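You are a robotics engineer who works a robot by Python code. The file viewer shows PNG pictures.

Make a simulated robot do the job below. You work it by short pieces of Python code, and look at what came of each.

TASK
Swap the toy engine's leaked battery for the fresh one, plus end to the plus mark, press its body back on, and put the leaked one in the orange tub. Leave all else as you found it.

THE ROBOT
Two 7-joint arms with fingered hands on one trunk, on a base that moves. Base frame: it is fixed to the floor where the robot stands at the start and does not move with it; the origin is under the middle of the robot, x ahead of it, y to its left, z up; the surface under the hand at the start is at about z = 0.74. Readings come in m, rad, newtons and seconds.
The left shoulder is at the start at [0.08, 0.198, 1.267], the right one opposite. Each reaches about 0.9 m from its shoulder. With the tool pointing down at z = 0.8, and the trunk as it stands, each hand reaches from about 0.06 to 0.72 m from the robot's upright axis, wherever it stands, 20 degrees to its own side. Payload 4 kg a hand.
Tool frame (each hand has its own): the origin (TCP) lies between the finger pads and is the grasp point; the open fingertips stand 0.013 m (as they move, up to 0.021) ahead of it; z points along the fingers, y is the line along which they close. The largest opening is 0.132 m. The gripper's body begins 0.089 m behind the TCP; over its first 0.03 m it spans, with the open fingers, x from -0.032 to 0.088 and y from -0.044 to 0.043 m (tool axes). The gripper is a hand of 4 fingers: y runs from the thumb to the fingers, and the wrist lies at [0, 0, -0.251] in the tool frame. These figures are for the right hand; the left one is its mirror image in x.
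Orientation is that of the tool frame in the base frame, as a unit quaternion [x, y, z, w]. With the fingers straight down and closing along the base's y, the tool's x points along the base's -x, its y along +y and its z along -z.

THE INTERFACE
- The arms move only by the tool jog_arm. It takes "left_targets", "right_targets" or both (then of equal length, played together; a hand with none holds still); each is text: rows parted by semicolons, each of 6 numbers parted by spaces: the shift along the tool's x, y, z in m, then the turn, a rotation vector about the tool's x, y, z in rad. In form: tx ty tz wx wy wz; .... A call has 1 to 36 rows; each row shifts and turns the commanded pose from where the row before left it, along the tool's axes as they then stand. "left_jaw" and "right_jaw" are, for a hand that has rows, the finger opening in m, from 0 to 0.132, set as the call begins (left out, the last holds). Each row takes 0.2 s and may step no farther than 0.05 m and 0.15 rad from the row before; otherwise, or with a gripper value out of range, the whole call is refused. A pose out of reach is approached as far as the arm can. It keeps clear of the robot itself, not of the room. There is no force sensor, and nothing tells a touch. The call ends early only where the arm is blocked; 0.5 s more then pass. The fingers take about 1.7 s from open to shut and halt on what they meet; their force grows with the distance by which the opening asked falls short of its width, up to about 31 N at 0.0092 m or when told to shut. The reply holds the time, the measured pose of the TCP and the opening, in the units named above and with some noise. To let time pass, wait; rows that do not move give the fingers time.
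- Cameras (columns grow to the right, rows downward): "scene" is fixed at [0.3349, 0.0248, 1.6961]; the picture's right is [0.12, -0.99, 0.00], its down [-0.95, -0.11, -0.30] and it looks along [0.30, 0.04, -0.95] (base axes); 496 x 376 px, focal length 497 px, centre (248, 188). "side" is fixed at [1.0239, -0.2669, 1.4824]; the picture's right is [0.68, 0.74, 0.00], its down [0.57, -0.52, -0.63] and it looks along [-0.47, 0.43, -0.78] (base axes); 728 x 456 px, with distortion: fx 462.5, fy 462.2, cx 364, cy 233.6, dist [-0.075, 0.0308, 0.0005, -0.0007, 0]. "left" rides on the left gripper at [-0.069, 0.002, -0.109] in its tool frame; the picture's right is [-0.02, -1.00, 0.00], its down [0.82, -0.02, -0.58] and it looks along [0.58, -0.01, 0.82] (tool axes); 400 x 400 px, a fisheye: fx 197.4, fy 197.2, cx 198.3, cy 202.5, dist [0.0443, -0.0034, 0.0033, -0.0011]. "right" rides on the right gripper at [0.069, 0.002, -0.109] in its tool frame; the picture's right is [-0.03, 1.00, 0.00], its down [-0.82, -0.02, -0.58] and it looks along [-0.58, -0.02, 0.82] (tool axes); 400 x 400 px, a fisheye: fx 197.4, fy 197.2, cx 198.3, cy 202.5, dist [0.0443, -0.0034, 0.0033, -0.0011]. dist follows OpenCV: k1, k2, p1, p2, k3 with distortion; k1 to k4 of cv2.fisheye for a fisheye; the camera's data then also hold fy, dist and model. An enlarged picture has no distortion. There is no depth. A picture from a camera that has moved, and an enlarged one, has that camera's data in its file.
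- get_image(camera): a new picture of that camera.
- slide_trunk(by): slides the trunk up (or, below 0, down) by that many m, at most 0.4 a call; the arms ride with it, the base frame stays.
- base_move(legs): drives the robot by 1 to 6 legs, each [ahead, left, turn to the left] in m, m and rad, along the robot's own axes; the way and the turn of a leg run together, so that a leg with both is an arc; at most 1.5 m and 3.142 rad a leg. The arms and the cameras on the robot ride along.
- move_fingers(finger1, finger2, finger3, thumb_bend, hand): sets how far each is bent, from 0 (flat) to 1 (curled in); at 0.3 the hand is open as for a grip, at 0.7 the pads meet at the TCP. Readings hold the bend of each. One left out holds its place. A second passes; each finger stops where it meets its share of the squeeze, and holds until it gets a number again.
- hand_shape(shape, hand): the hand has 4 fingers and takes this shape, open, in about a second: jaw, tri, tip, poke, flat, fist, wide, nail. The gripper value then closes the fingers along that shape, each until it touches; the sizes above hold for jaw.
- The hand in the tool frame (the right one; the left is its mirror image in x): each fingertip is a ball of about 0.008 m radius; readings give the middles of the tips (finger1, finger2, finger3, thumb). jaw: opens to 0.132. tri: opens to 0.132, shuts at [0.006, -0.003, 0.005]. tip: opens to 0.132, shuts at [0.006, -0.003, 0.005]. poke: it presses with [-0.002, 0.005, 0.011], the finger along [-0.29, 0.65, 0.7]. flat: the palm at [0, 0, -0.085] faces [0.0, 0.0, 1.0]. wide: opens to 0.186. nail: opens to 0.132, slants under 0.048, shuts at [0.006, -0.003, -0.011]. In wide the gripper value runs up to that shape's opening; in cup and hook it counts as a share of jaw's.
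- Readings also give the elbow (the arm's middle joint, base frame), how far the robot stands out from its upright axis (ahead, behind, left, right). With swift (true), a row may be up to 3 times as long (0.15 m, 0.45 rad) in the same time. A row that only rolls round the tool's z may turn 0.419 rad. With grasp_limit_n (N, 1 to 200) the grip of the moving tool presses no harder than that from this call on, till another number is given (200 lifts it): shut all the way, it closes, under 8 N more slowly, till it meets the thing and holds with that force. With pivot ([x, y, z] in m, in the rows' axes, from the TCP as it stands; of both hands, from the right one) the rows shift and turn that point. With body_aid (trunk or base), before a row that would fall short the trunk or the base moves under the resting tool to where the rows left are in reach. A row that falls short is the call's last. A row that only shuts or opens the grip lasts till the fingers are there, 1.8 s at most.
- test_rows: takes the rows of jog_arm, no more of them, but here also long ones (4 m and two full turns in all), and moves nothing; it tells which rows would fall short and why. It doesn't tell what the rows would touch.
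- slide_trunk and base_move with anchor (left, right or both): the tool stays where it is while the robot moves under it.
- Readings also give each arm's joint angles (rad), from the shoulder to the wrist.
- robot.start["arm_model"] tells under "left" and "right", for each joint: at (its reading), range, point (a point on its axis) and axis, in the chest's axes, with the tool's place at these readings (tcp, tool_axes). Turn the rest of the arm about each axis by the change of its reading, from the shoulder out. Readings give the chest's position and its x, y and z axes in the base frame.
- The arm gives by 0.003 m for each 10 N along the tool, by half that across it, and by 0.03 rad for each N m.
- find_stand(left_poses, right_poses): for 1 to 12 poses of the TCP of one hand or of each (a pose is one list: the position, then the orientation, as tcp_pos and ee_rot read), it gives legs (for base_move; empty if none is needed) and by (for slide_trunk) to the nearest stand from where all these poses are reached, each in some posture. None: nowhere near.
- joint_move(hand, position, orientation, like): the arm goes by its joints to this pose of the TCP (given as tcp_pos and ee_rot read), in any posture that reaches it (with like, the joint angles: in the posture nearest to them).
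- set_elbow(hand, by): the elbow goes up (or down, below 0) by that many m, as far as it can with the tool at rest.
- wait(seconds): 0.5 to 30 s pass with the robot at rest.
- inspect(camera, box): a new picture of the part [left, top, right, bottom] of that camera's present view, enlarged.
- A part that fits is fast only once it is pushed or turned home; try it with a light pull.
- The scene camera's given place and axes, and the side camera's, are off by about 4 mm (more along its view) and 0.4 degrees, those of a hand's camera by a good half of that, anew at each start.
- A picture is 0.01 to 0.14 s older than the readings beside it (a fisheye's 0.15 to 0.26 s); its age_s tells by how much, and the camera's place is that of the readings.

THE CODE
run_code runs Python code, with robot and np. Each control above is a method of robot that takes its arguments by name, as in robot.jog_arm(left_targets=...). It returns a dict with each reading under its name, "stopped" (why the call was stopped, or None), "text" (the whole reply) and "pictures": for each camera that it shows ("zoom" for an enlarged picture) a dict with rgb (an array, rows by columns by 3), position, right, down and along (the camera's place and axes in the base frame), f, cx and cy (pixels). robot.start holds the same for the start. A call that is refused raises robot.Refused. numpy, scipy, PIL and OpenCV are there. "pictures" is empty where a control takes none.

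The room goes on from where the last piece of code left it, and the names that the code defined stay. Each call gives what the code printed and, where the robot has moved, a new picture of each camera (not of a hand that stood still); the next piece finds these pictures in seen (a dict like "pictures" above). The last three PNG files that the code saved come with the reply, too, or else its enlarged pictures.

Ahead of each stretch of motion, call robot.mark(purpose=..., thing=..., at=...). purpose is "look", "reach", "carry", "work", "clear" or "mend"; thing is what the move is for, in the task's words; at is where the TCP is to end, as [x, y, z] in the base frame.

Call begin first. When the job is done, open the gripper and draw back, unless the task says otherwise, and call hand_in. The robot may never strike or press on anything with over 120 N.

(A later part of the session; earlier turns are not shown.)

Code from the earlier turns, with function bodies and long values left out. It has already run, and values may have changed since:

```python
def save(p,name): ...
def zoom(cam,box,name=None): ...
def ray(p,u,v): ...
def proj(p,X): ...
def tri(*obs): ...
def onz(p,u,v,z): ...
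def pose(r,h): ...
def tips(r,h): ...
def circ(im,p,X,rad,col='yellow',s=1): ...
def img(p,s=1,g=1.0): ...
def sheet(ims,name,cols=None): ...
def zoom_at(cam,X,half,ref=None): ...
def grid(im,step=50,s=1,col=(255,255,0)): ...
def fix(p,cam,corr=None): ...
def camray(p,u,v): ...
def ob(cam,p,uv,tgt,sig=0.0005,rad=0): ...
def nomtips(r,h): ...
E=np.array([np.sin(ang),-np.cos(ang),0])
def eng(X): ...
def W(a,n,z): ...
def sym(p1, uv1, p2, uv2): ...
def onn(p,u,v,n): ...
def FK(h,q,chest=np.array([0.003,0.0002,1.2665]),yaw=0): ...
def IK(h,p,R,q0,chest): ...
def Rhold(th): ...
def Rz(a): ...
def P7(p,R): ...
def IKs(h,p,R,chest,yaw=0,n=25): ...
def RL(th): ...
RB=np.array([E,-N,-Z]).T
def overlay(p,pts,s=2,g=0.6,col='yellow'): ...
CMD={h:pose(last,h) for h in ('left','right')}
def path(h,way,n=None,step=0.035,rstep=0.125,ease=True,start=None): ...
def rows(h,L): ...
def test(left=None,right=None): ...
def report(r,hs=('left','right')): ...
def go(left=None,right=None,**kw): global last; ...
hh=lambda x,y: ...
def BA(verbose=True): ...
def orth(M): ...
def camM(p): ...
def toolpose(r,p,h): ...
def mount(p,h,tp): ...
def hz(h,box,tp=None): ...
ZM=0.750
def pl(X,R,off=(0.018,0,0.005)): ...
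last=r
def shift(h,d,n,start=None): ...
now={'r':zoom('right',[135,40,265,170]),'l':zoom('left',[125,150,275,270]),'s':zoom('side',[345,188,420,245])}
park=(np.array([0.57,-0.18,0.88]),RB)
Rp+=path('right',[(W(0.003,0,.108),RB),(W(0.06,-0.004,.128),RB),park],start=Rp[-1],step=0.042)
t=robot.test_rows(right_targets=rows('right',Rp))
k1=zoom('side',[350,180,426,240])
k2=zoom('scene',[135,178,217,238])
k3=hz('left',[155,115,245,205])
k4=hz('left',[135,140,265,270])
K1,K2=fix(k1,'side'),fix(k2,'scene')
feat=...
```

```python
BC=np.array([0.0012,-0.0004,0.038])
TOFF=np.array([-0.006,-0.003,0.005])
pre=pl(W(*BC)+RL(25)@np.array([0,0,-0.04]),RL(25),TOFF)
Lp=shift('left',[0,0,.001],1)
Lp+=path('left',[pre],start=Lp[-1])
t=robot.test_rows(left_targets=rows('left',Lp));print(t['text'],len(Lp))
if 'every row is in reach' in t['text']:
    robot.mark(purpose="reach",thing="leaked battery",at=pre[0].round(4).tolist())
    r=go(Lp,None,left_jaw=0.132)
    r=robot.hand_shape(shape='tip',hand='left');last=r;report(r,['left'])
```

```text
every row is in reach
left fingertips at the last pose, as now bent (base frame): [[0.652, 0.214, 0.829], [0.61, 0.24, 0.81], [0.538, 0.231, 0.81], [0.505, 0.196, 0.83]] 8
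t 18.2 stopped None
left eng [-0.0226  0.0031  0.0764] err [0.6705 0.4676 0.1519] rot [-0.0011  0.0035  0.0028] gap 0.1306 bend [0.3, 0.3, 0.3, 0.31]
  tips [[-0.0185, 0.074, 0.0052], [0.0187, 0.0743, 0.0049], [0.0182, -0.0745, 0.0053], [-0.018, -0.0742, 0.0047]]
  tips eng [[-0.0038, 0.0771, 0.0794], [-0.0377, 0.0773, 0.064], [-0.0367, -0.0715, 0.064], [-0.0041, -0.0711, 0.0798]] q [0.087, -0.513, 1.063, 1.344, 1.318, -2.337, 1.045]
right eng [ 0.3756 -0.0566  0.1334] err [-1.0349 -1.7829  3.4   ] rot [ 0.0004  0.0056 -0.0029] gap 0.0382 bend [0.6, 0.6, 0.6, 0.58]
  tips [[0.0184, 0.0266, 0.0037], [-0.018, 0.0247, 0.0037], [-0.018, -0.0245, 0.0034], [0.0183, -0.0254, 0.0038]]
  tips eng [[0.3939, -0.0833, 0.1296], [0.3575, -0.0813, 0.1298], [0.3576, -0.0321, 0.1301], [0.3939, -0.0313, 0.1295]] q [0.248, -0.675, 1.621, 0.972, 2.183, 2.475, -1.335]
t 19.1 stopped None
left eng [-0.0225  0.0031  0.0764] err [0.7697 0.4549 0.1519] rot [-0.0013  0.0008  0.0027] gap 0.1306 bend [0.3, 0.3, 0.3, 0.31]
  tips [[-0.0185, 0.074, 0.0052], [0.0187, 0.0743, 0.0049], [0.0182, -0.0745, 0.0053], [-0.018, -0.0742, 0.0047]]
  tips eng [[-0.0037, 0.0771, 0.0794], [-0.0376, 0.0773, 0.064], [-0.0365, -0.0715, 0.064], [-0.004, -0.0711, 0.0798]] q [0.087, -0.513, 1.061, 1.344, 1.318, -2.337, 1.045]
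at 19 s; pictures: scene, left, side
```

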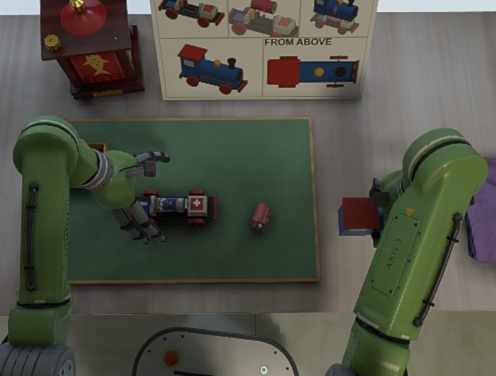

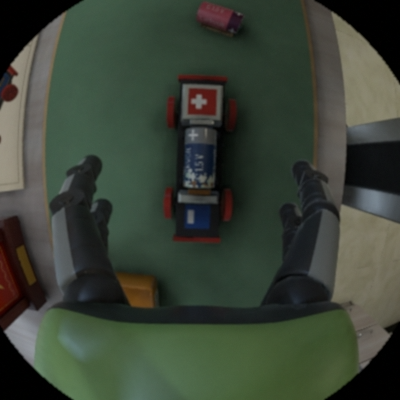

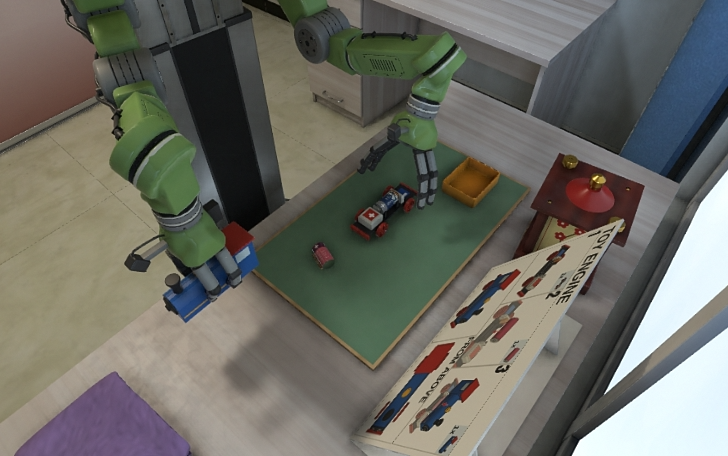

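```python
m1=hz('left',[150,65,255,170]);m2=hz('left',[145,140,255,250]);m3=hz('left',[185,0,255,55]);S4=last
pre=pl(W(*BC)+RL(25)@np.array([0,0,-0.025]),RL(25),(-0.018,0,0.005))
Lp=path('left',[pre],n=3)
r=go(Lp,None,left_jaw=0.05)
```

```text
t 20.2 stopped None
left eng [-0.0274 -0.0008  0.0579] err [ 0.37   -0.4496  0.3179] rot [-0.0013  0.0008  0.0027] gap 0.0825 bend [0.47, 0.49, 0.49, 0.42]
  tips [[-0.0178, 0.0443, 0.0048], [0.0177, 0.0431, 0.0046], [0.0181, -0.0424, 0.0047], [-0.0184, -0.0519, 0.0053]]
  tips eng [[-0.0094, 0.0435, 0.061], [-0.0416, 0.0422, 0.0462], [-0.0417, -0.0433, 0.0461], [-0.0084, -0.0527, 0.0609]] q [0.103, -0.51, 1.007, 1.353, 1.279, -2.283, 0.977]
right eng [ 0.3757 -0.0566  0.1335] err [-0.9357 -1.7957  3.5   ] rot [ 0.0004  0.0056 -0.0029] gap 0.0382 bend [0.6, 0.6, 0.6, 0.58]
  tips [[0.0184, 0.0266, 0.0037], [-0.018, 0.0247, 0.0037], [-0.018, -0.0245, 0.0034], [0.0183, -0.0254, 0.0038]]
  tips eng [[0.394, -0.0833, 0.1297], [0.3576, -0.0813, 0.1299], [0.3577, -0.0321, 0.1302], [0.394, -0.0313, 0.1296]] q [0.248, -0.675, 1.621, 0.972, 2.183, 2.475, -1.335]
at 20 s; pictures: scene, left, side, 097_zoom.png, 098_zoom.png, 099_zoom.png
```

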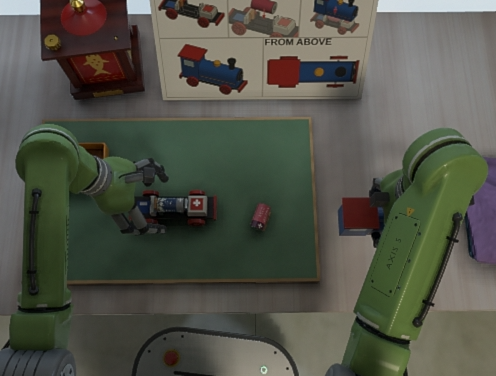

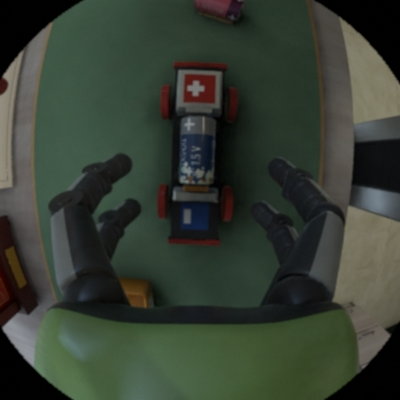

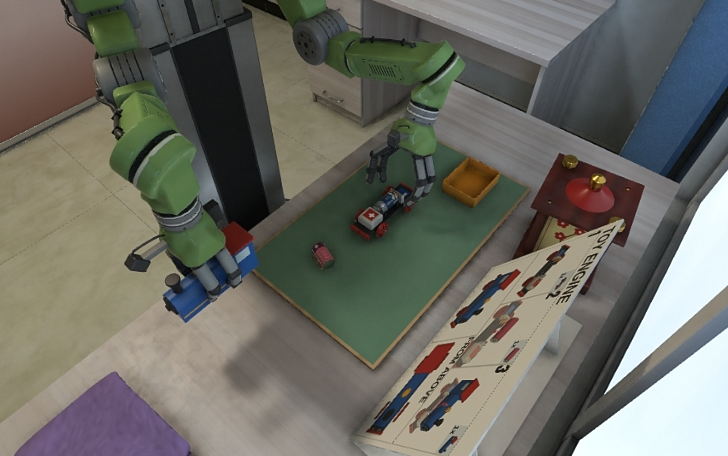

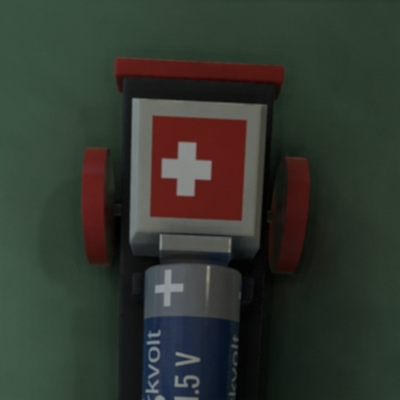

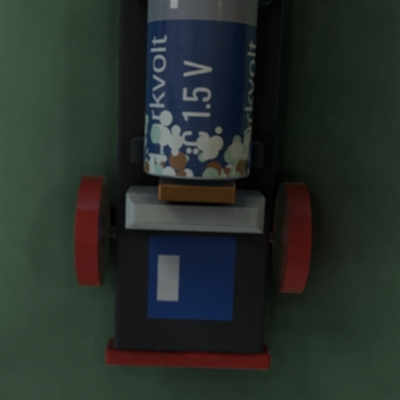

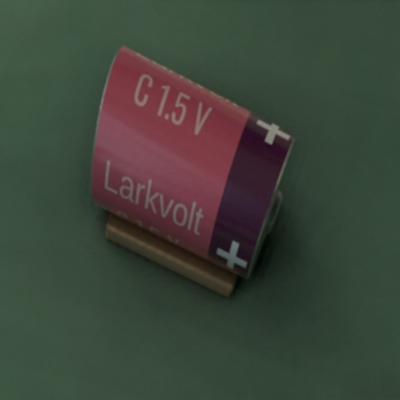

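```python
CH={'red r-':(0.0374,-0.0125,0.044),'red r+':(0.0375,0.0111,0.044),'red f+':(0.0614,0.011,0.044),'red f-':(0.0613,-0.0126,0.044),'blue r-':(-0.0668,-0.0122,0.024),'blue r+':(-0.0668,0.0117,0.024),
'sil f-':(0.0322,-0.0095,0.05),'sil f+':(0.0322,0.0083,0.05),'sil r+':(0.0282,0.0083,0.05),'sil r-':(0.0282,-0.0095,0.05),'or f-':(-0.0255,-0.0094,0.0495),'or f+':(-0.0255,0.0084,0.0495),'or r+':(-0.0291,0.0084,0.0495),'or r-':(-0.0291,-0.0094,0.0495)}
CHW=[W(*v) for v in CH.values()]
sheet([overlay(m1,CHW),overlay(m2,CHW)],'g1.png')
LOFF=np.array([0.018,0,0.008])
pin=pl(W(0.0012,-0.0004,0.0375),RL(30),LOFF)
Lp=path('left',[pin],n=3)
robot.mark(purpose="reach",thing="leaked battery",at=pin[0].round(4).tolist())
r=go(Lp,None)
```

```text
t 21.3 stopped None
left eng [ 0.0138 -0.0006  0.0539] err [ 1.0568 -0.1911  0.4718] rot [-0.0035  0.0067  0.0019] gap 0.0498 bend [0.55, 0.55, 0.55, 0.55]
  tips [[-0.0183, 0.0316, 0.0053], [0.0182, 0.0327, 0.0052], [0.0184, -0.0318, 0.0048], [-0.0182, -0.0331, 0.0053]]
  tips eng [[0.0323, 0.0311, 0.0582], [0.0005, 0.032, 0.0403], [0.0003, -0.0325, 0.0407], [0.0323, -0.0336, 0.0584]] q [0.035, -0.487, 0.969, 1.339, 1.279, -2.166, 0.963]
right eng [ 0.3758 -0.0564  0.1334] err [-0.8111 -1.61    3.4   ] rot [ 0.0004  0.0056 -0.0029] gap 0.0382 bend [0.6, 0.6, 0.6, 0.58]
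  tips [[0.0184, 0.0266, 0.0037], [-0.018, 0.0247, 0.0037], [-0.018, -0.0245, 0.0034], [0.0183, -0.0254, 0.0038]]
  tips eng [[0.3941, -0.0831, 0.1296], [0.3577, -0.0811, 0.1298], [0.3578, -0.0319, 0.1301], [0.3941, -0.0311, 0.1295]] q [0.248, -0.675, 1.621, 0.972, 2.183, 2.475, -1.335]
at 21 s; pictures: scene, left, side, g1.png
```

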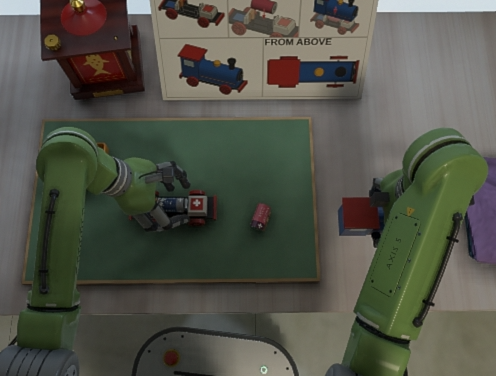

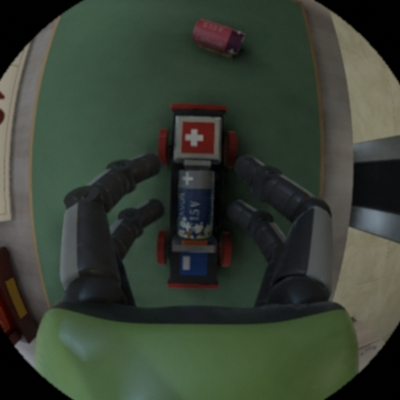

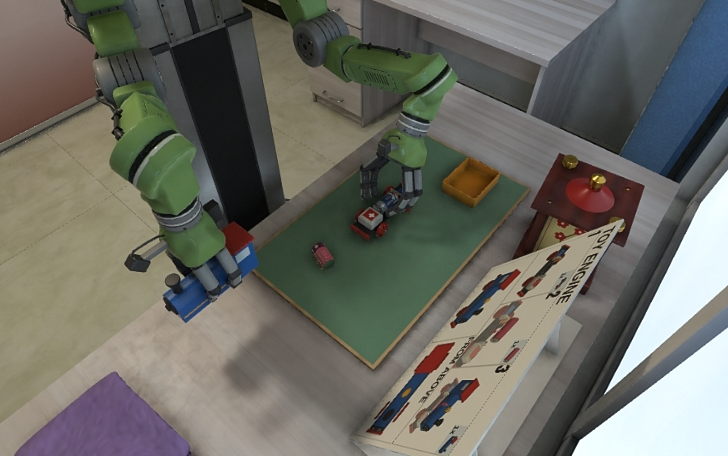

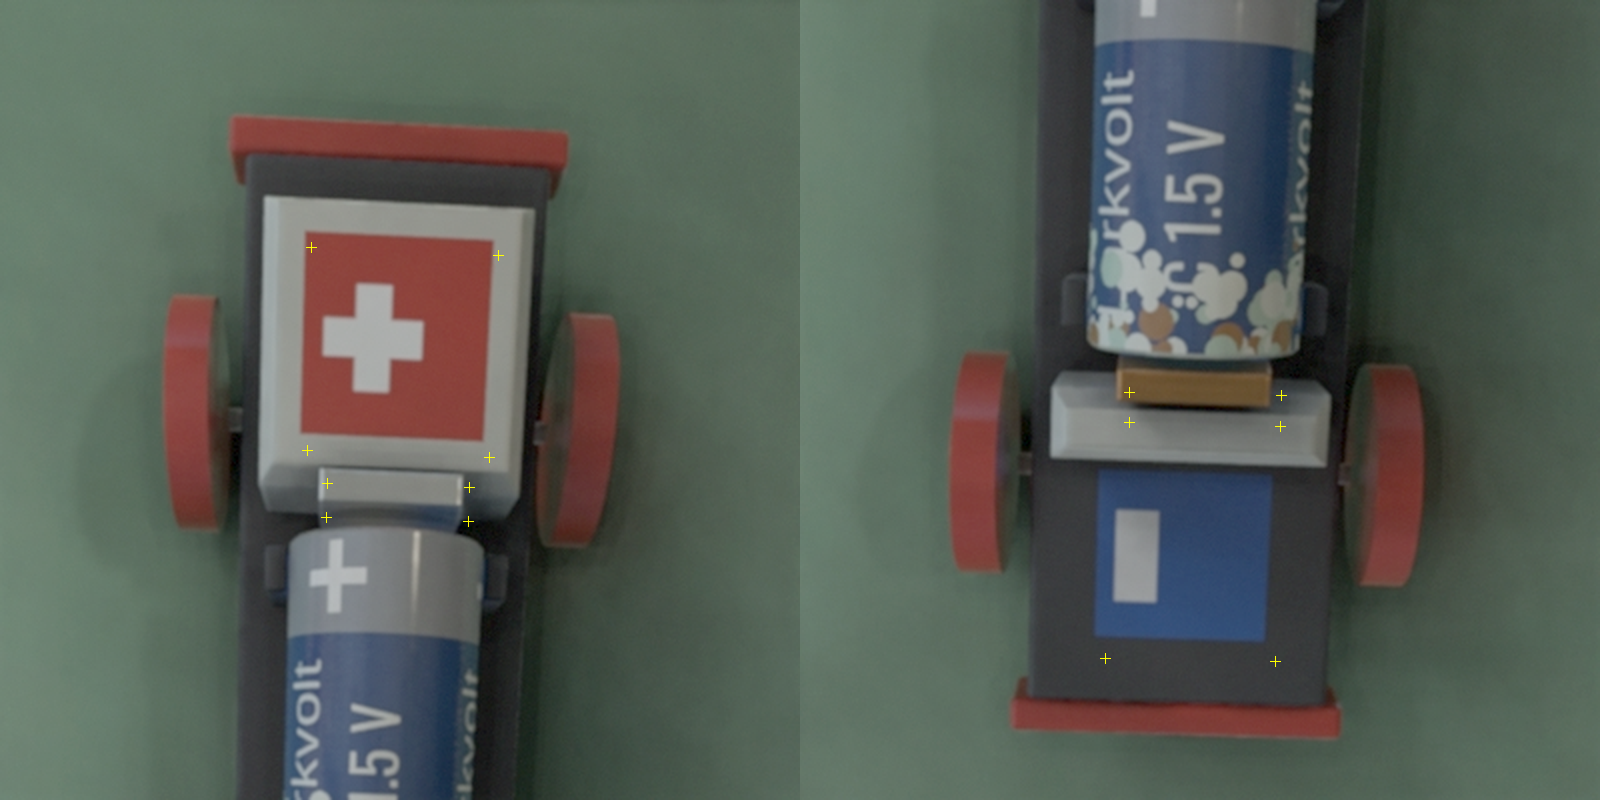

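```python
k1b=zoom('side',[350,180,426,240]);k2b=zoom('scene',[135,178,217,238]);m4=hz('left',[135,140,265,270]);m5=hz('left',[150,95,250,195])
sheet([overlay(fix(k1b,'side'),CHW),overlay(fix(k2b,'scene'),CHW)],'g1.png',1)
im=overlay(m4,CHW);circ(im,m4,tips(last,'left'),0.008,s=2)
sheet([im,overlay(m5,CHW)],'g2.png')
```

```text
at 21 s; pictures: g1.png, g2.png
```

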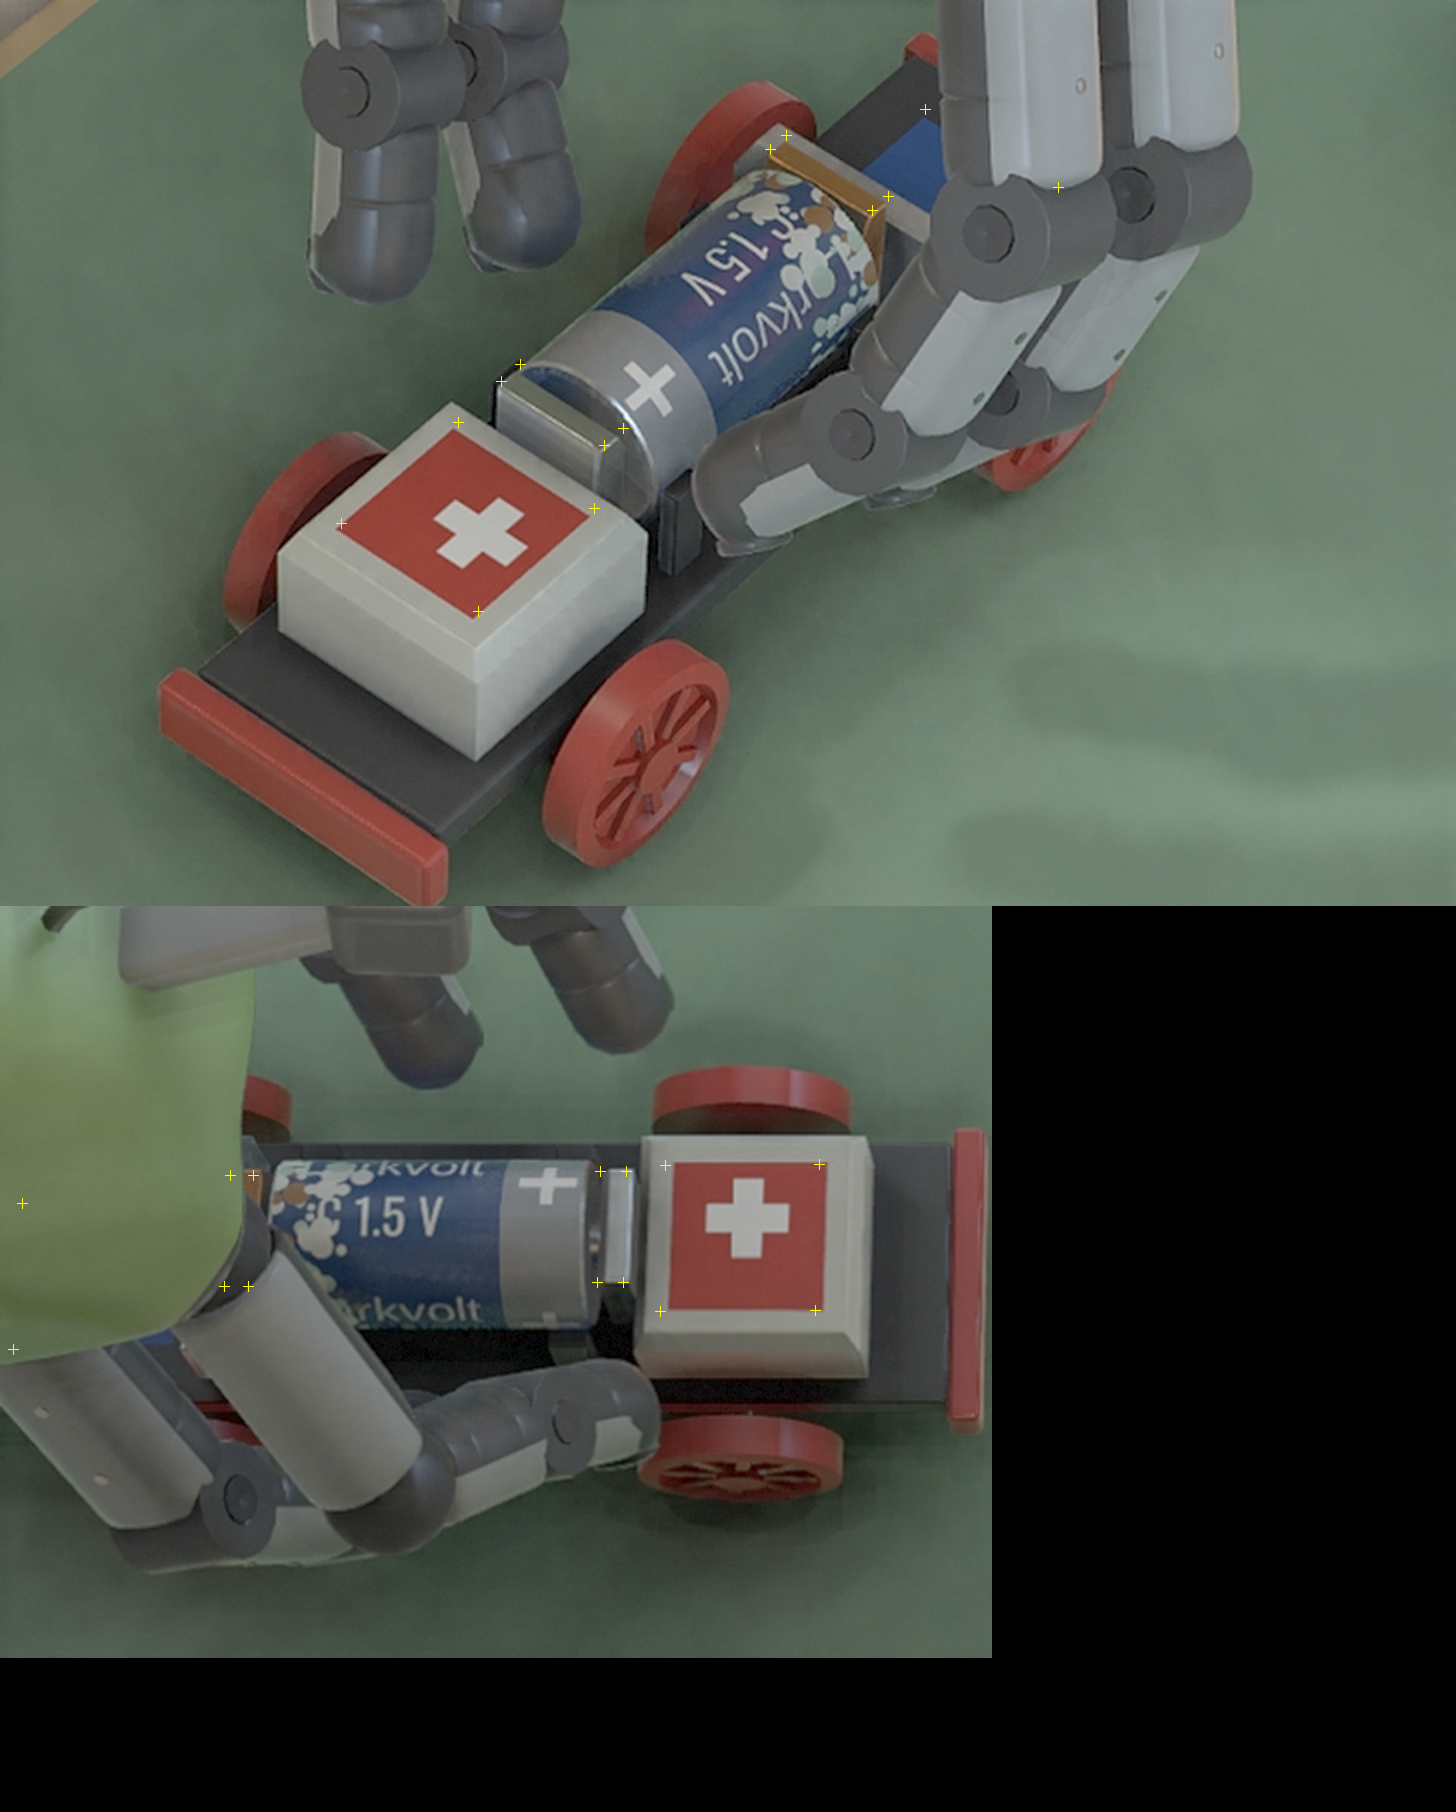

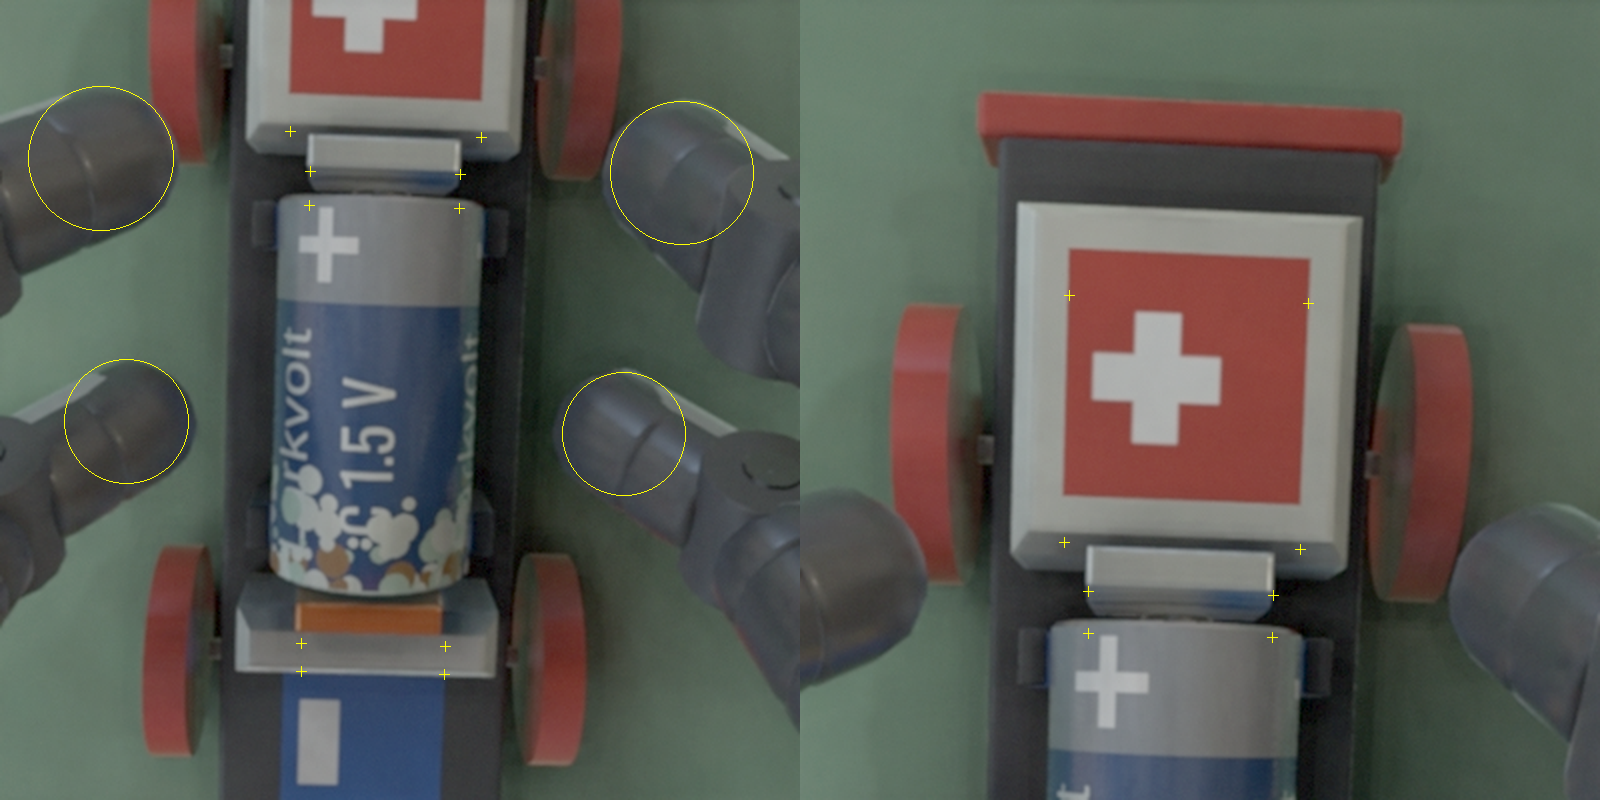

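```python
def settle(hs=('left',)):
    global last
    last=robot.wait(seconds=0.5);report(last,hs)
settle()
m4=hz('left',[135,140,265,270]);m5=hz('left',[150,95,250,195])
DA=0.0013
CHW=[W(*v)+DA*E for v in CH.values()]
im=overlay(m4,CHW);circ(im,m4,tips(last,'left'),0.008,s=2)
k1b=fix(zoom('side',[350,180,426,240]),'side');k2b=fix(zoom('scene',[135,168,217,238]),'scene')
i1=img(k1b,1,.6);circ(i1,k1b,tips(last,'left'),0.008);i2=img(k2b,2,.6);circ(i2,k2b,tips(last,'left'),0.008,s=2)
sheet([im,overlay(m5,CHW),i1,i2],'g2.png',2)
```

```text
t 21.8 stopped None
left eng [ 0.0135 -0.0008  0.0537] err [ 0.7338 -0.3514  0.2718] rot [0.0001 0.0048 0.0044] gap 0.0502 bend [0.55, 0.55, 0.55, 0.55]
  tips [[-0.0182, 0.0333, 0.005], [0.0182, 0.0327, 0.0052], [0.018, -0.0325, 0.0051], [-0.0182, -0.0331, 0.0053]]
  tips eng [[0.0317, 0.0326, 0.0584], [0.0002, 0.0319, 0.0402], [0.0006, -0.0333, 0.0403], [0.0321, -0.0338, 0.0581]] q [0.037, -0.489, 0.965, 1.342, 1.279, -2.162, 0.958]
at 22 s; pictures: scene, side, g2.png
```

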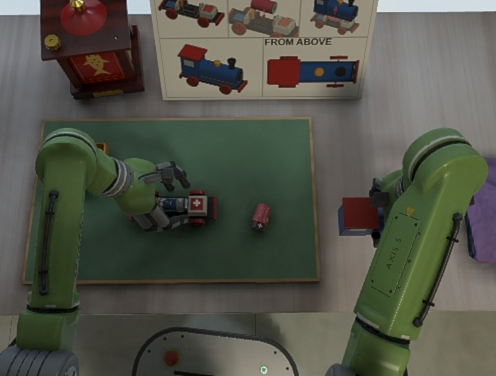

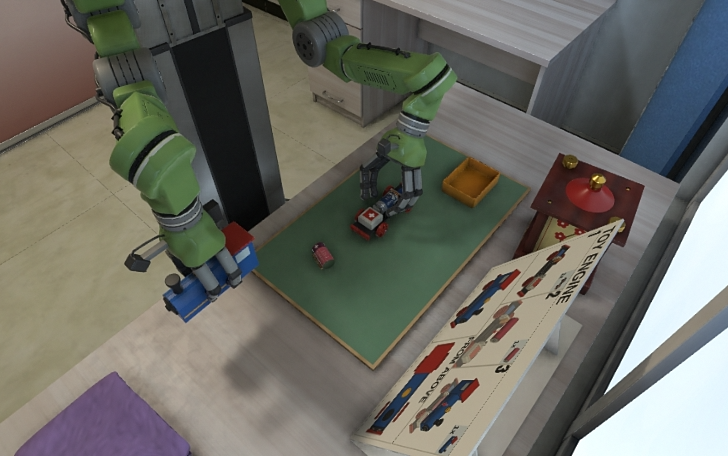

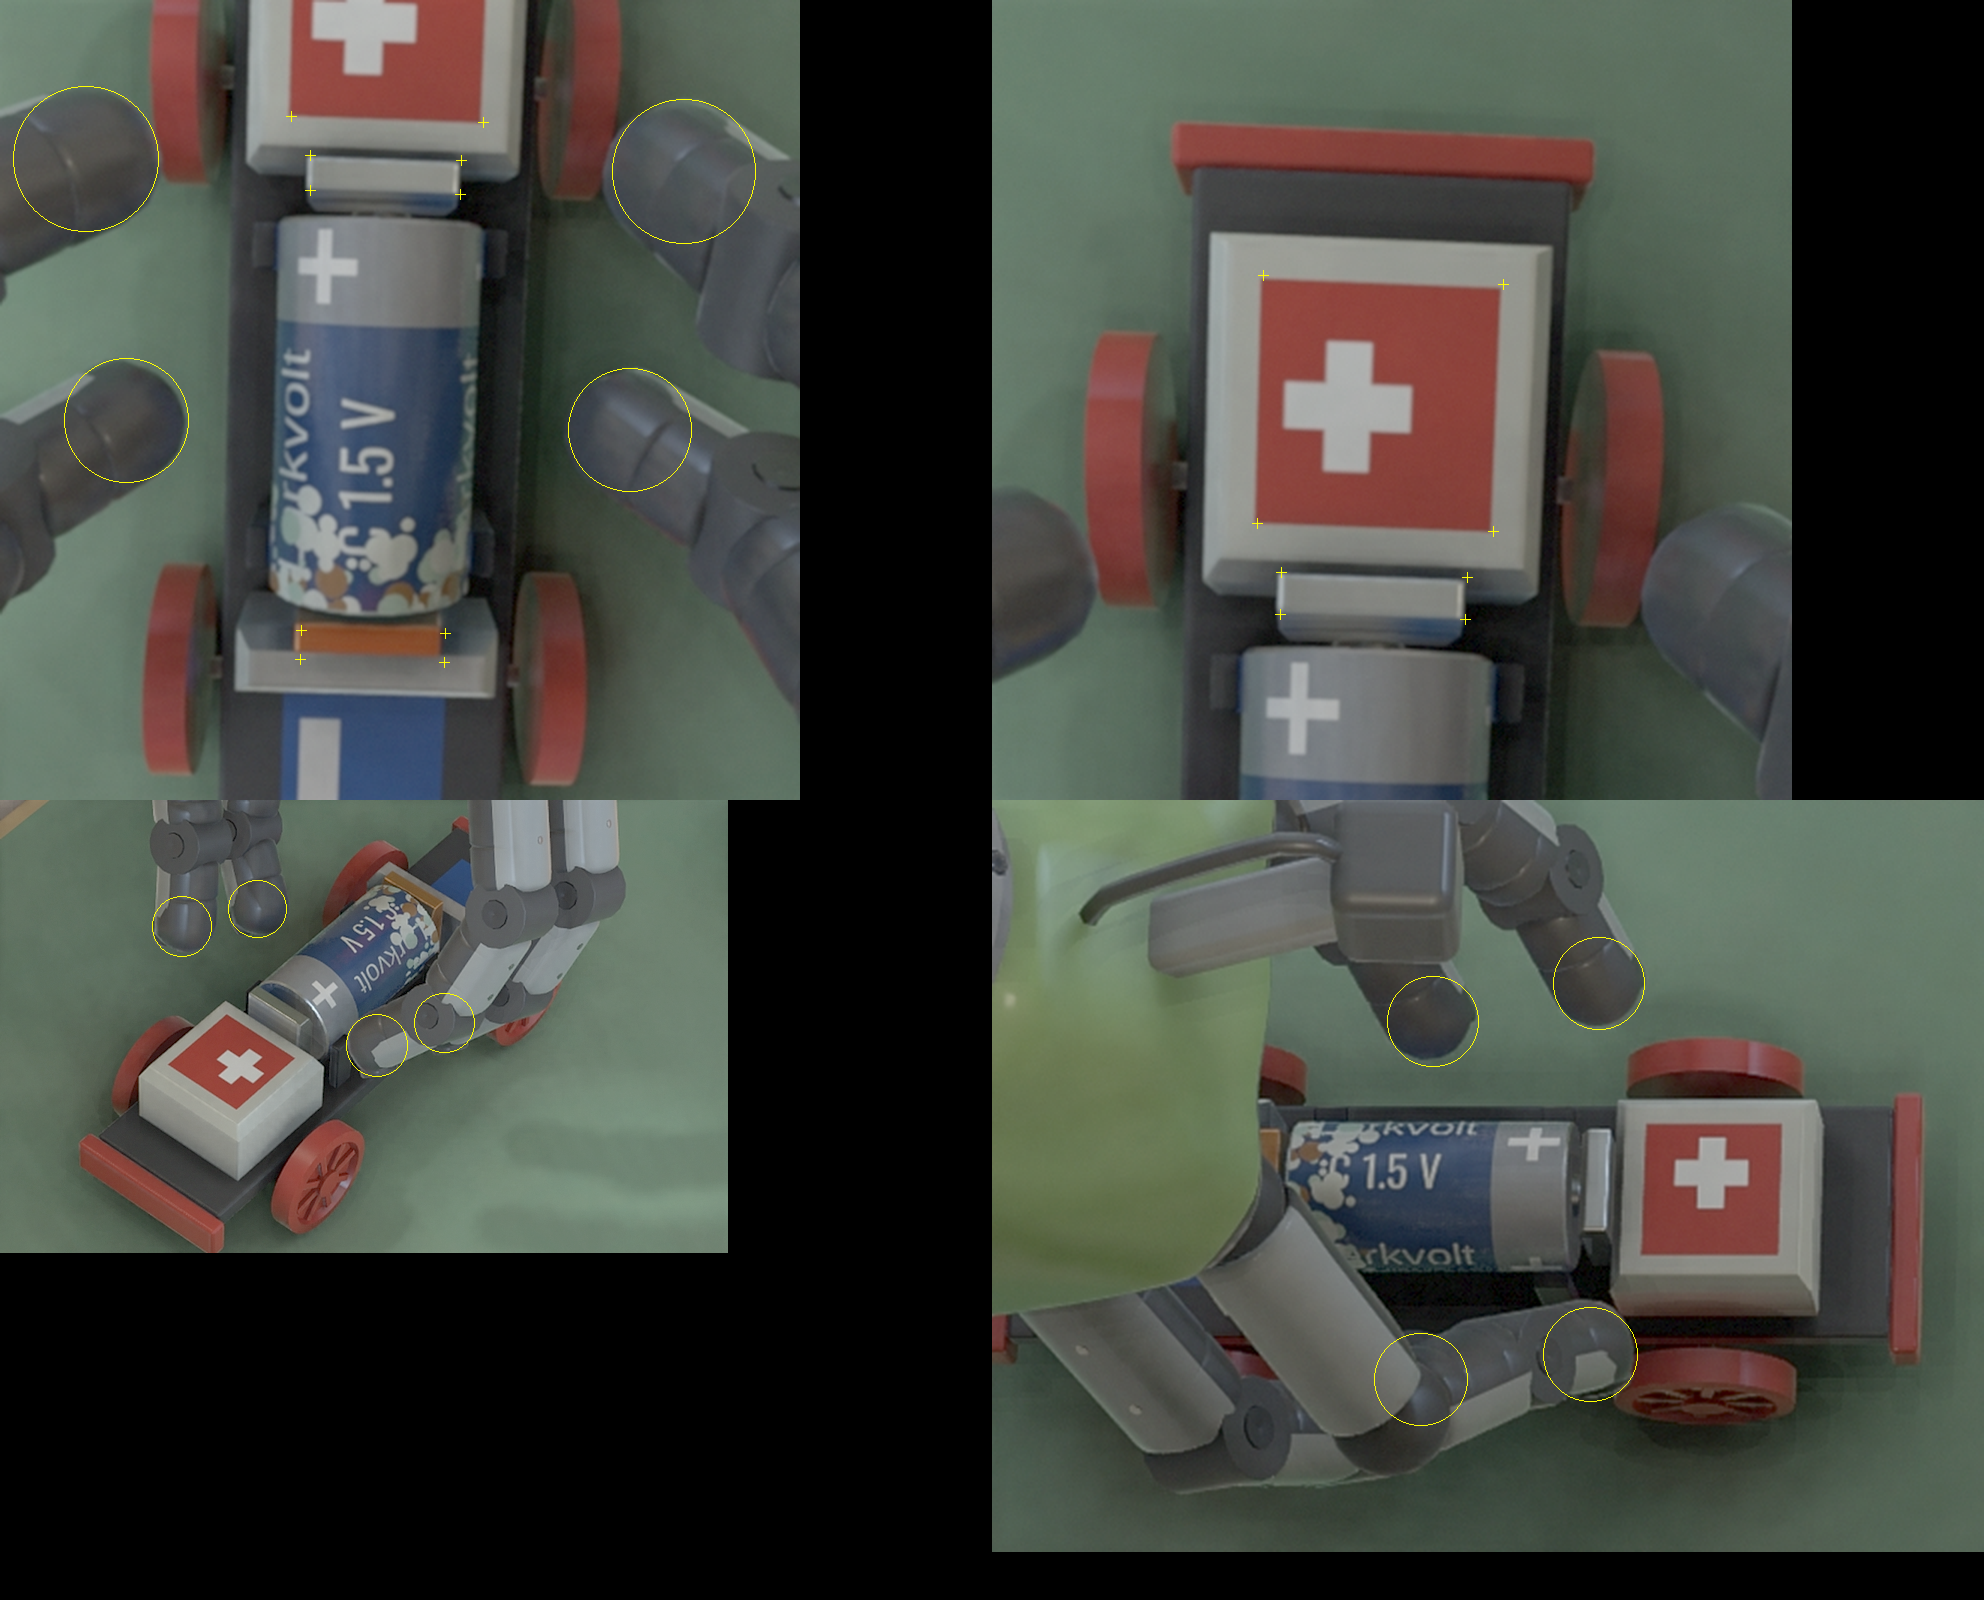

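```python
r=robot.move_fingers(finger2=0.75,finger3=0.75,hand='left');last=r;report(r,['left'])
n0=hz('left',[135,140,265,270]);s0=zoom('side',[345,180,426,245])
T=np.array(r['left_fingertips']);PINCH0=(CMD['left'],T)
if 0.03<T[1,1]-T[2,1]<0.045:
    robot.mark(purpose="work",thing="leaked battery: lift it out of the cradle",at=(CMD['left'][0]+[0,0,.006]).round(4).tolist())
    r=go(shift('left',[0,0,.006],2),None);settle()
    n1=hz('left',[135,140,265,270]);s1=zoom('side',[345,180,426,245])
    sheet([img(s0,1,.6),img(n0,1,.6),img(s1,1,.6),img(n1,1,.6)],'g3.png',2)
```

```text
t 22.7 stopped None
left eng [0.0124 0.0001 0.0546] err [-0.3675  0.4955  1.1718] rot [0.0009 0.0047 0.0017] gap 0.0503 bend [0.55, 0.64, 0.64, 0.55]
  tips [[-0.0182, 0.0333, 0.005], [0.0177, 0.0179, 0.0048], [0.0181, -0.0178, 0.0049], [-0.0182, -0.0331, 0.0053]]
  tips eng [[0.0306, 0.0334, 0.0593], [-0.0006, 0.018, 0.0417], [-0.0008, -0.0177, 0.0414], [0.0309, -0.033, 0.059]] q [0.037, -0.489, 0.967, 1.342, 1.279, -2.164, 0.958]
t 23.6 stopped None
left eng [ 0.0126 -0.0002  0.0578] err [-0.2073  0.1725 -1.6282] rot [0.0001 0.0048 0.0044] gap 0.0503 bend [0.55, 0.64, 0.64, 0.55]
  tips [[-0.0182, 0.0333, 0.005], [0.0177, 0.0179, 0.0048], [0.0181, -0.0178, 0.0049], [-0.0182, -0.0331, 0.0053]]
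  tips eng [[0.0307, 0.0332, 0.0625], [-0.0005, 0.0176, 0.0449], [-0.0006, -0.0181, 0.0446], [0.0312, -0.0332, 0.0622]] q [0.037, -0.497, 0.983, 1.346, 1.288, -2.176, 0.974]
right eng [ 0.3757 -0.0566  0.1335] err [-0.9357 -1.7957  3.5   ] rot [ 0.0004  0.0056 -0.0029] gap 0.0382 bend [0.6, 0.6, 0.6, 0.58]
  tips [[0.018, 0.0248, 0.0042], [-0.018, 0.0247, 0.0037], [-0.018, -0.0245, 0.0034], [0.0183, -0.0254, 0.0038]]
  tips eng [[0.3936, -0.0815, 0.1292], [0.3576, -0.0813, 0.1299], [0.3577, -0.0321, 0.1302], [0.394, -0.0313, 0.1296]] q [0.248, -0.675, 1.621, 0.972, 2.183, 2.475, -1.337]
t 24.1 stopped None
left eng [0.0137 0.0011 0.0595] err [0.876  1.546  0.0718] rot [-0.0013  0.0035  0.004 ] gap 0.0503 bend [0.55, 0.64, 0.64, 0.55]
  tips [[-0.0182, 0.0333, 0.005], [0.0177, 0.0179, 0.0048], [0.0181, -0.0178, 0.0049], [-0.0182, -0.0331, 0.0053]]
  tips eng [[0.0318, 0.0345, 0.0642], [0.0006, 0.019, 0.0465], [0.0005, -0.0167, 0.0463], [0.0322, -0.0319, 0.064]] q [0.035, -0.496, 0.984, 1.344, 1.29, -2.178, 0.976]
at 24 s; pictures: scene, left, side, g3.png
```

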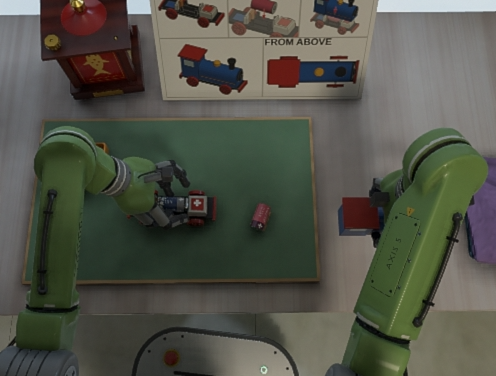

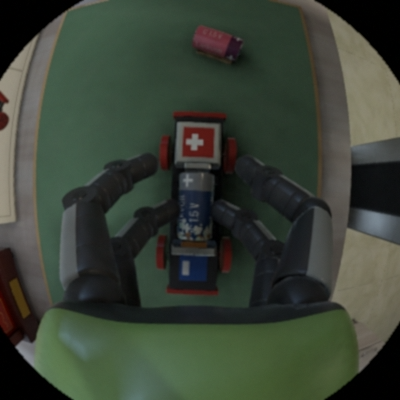

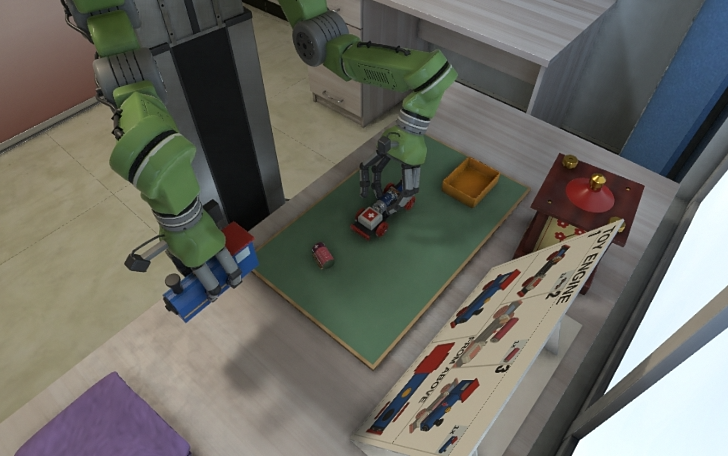

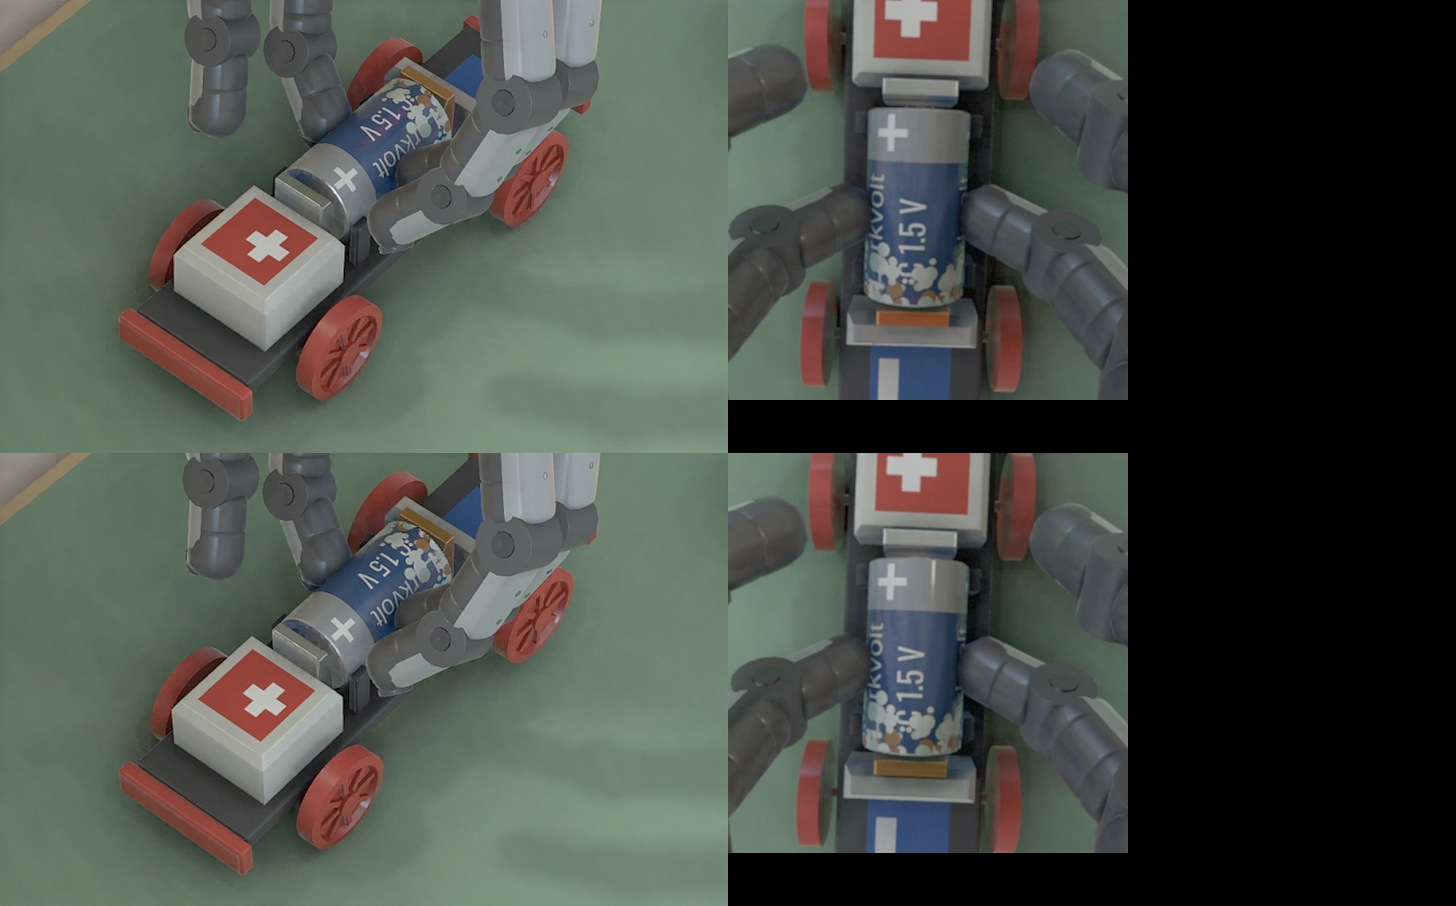

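```python
POFF=np.array([0.018,0,0.005])
Xp=pin[0]+pin[1]@POFF
pin38=pl(Xp,RL(38),POFF)
SETP=np.array([0.10,0.12])
Rp=path('right',[(W(0.14,0.105,.085),RB),(W(*SETP,.045),RB),(W(*SETP,.030),RB)],step=0.042)
Rp+=[(W(*SETP,.026),RB),(W(*SETP,.0235),RB)]
Lp=shift('left',[0,0,-.006],2)+[pl(Xp,RL(t),POFF) for t in (32,34,36,38)]
Lp+=[Lp[-1]]*(len(Rp)-len(Lp))
t=robot.test_rows(left_targets=rows('left',Lp),right_targets=rows('right',Rp));print(t['text'],len(Rp))
print([eng(p).round(3).tolist() for p,R in Rp])
if 'every row is in reach' in t['text']:
    robot.mark(purpose="carry",thing="toy engine's body: set it on the mat to free the hand",at=Rp[-1][0].round(4).tolist())
    r=go(Lp,Rp)
    s2=zoom('side',[345,180,470,300],'g4.png')
```

```text
every row is in reach
left fingertips at the last pose, as now bent (base frame): [[0.612, 0.176, 0.812], [0.594, 0.202, 0.79], [0.558, 0.198, 0.79], [0.547, 0.168, 0.812]]
right fingertips at the last pose, as now bent (base frame): [[0.685, 0.096, 0.77], [0.68, 0.131, 0.77], [0.73, 0.138, 0.77], [0.734, 0.102, 0.77]] 12
[[0.349, -0.032, 0.129], [0.32, -0.008, 0.128], [0.289, 0.016, 0.124], [0.256, 0.039, 0.119], [0.222, 0.062, 0.112], [0.189, 0.081, 0.102], [0.159, 0.096, 0.092], [0.131, 0.109, 0.081], [0.105, 0.118, 0.058], [0.1, 0.12, 0.03], [0.1, 0.12, 0.026], [0.1, 0.12, 0.023]]
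t 26.8 stopped None
left eng [ 0.0116 -0.0006  0.0558] err [ 0.819  -0.2091  0.68  ] rot [0.0021 0.0048 0.0065] gap 0.0503 bend [0.55, 0.64, 0.64, 0.55]
  tips [[-0.0182, 0.0333, 0.005], [0.0177, 0.0179, 0.0048], [0.0181, -0.0178, 0.0049], [-0.0182, -0.0331, 0.0053]]
  tips eng [[0.0289, 0.0328, 0.0631], [0.0004, 0.0173, 0.0412], [0.0004, -0.0184, 0.0408], [0.0295, -0.0336, 0.0627]] q [0.127, -0.494, 0.949, 1.325, 1.417, -2.152, 0.878]
right eng [0.0989 0.118  0.025 ] err [-1.1014 -2.0374  1.5   ] rot [ 0.0017  0.0041 -0.0029] gap 0.0378 bend [0.6, 0.6, 0.6, 0.58]
  tips [[0.018, 0.0248, 0.0042], [-0.018, 0.0247, 0.0037], [-0.018, -0.0245, 0.0034], [0.0183, -0.0254, 0.0038]]
  tips eng [[0.1168, 0.0931, 0.0207], [0.0808, 0.0933, 0.0213], [0.081, 0.1425, 0.0217], [0.1173, 0.1433, 0.0212]] q [-0.417, 0.339, 0.67, 0.63, 2.482, 2.002, -0.372]
at 27 s; pictures: scene, right, left, side, g4.png
```

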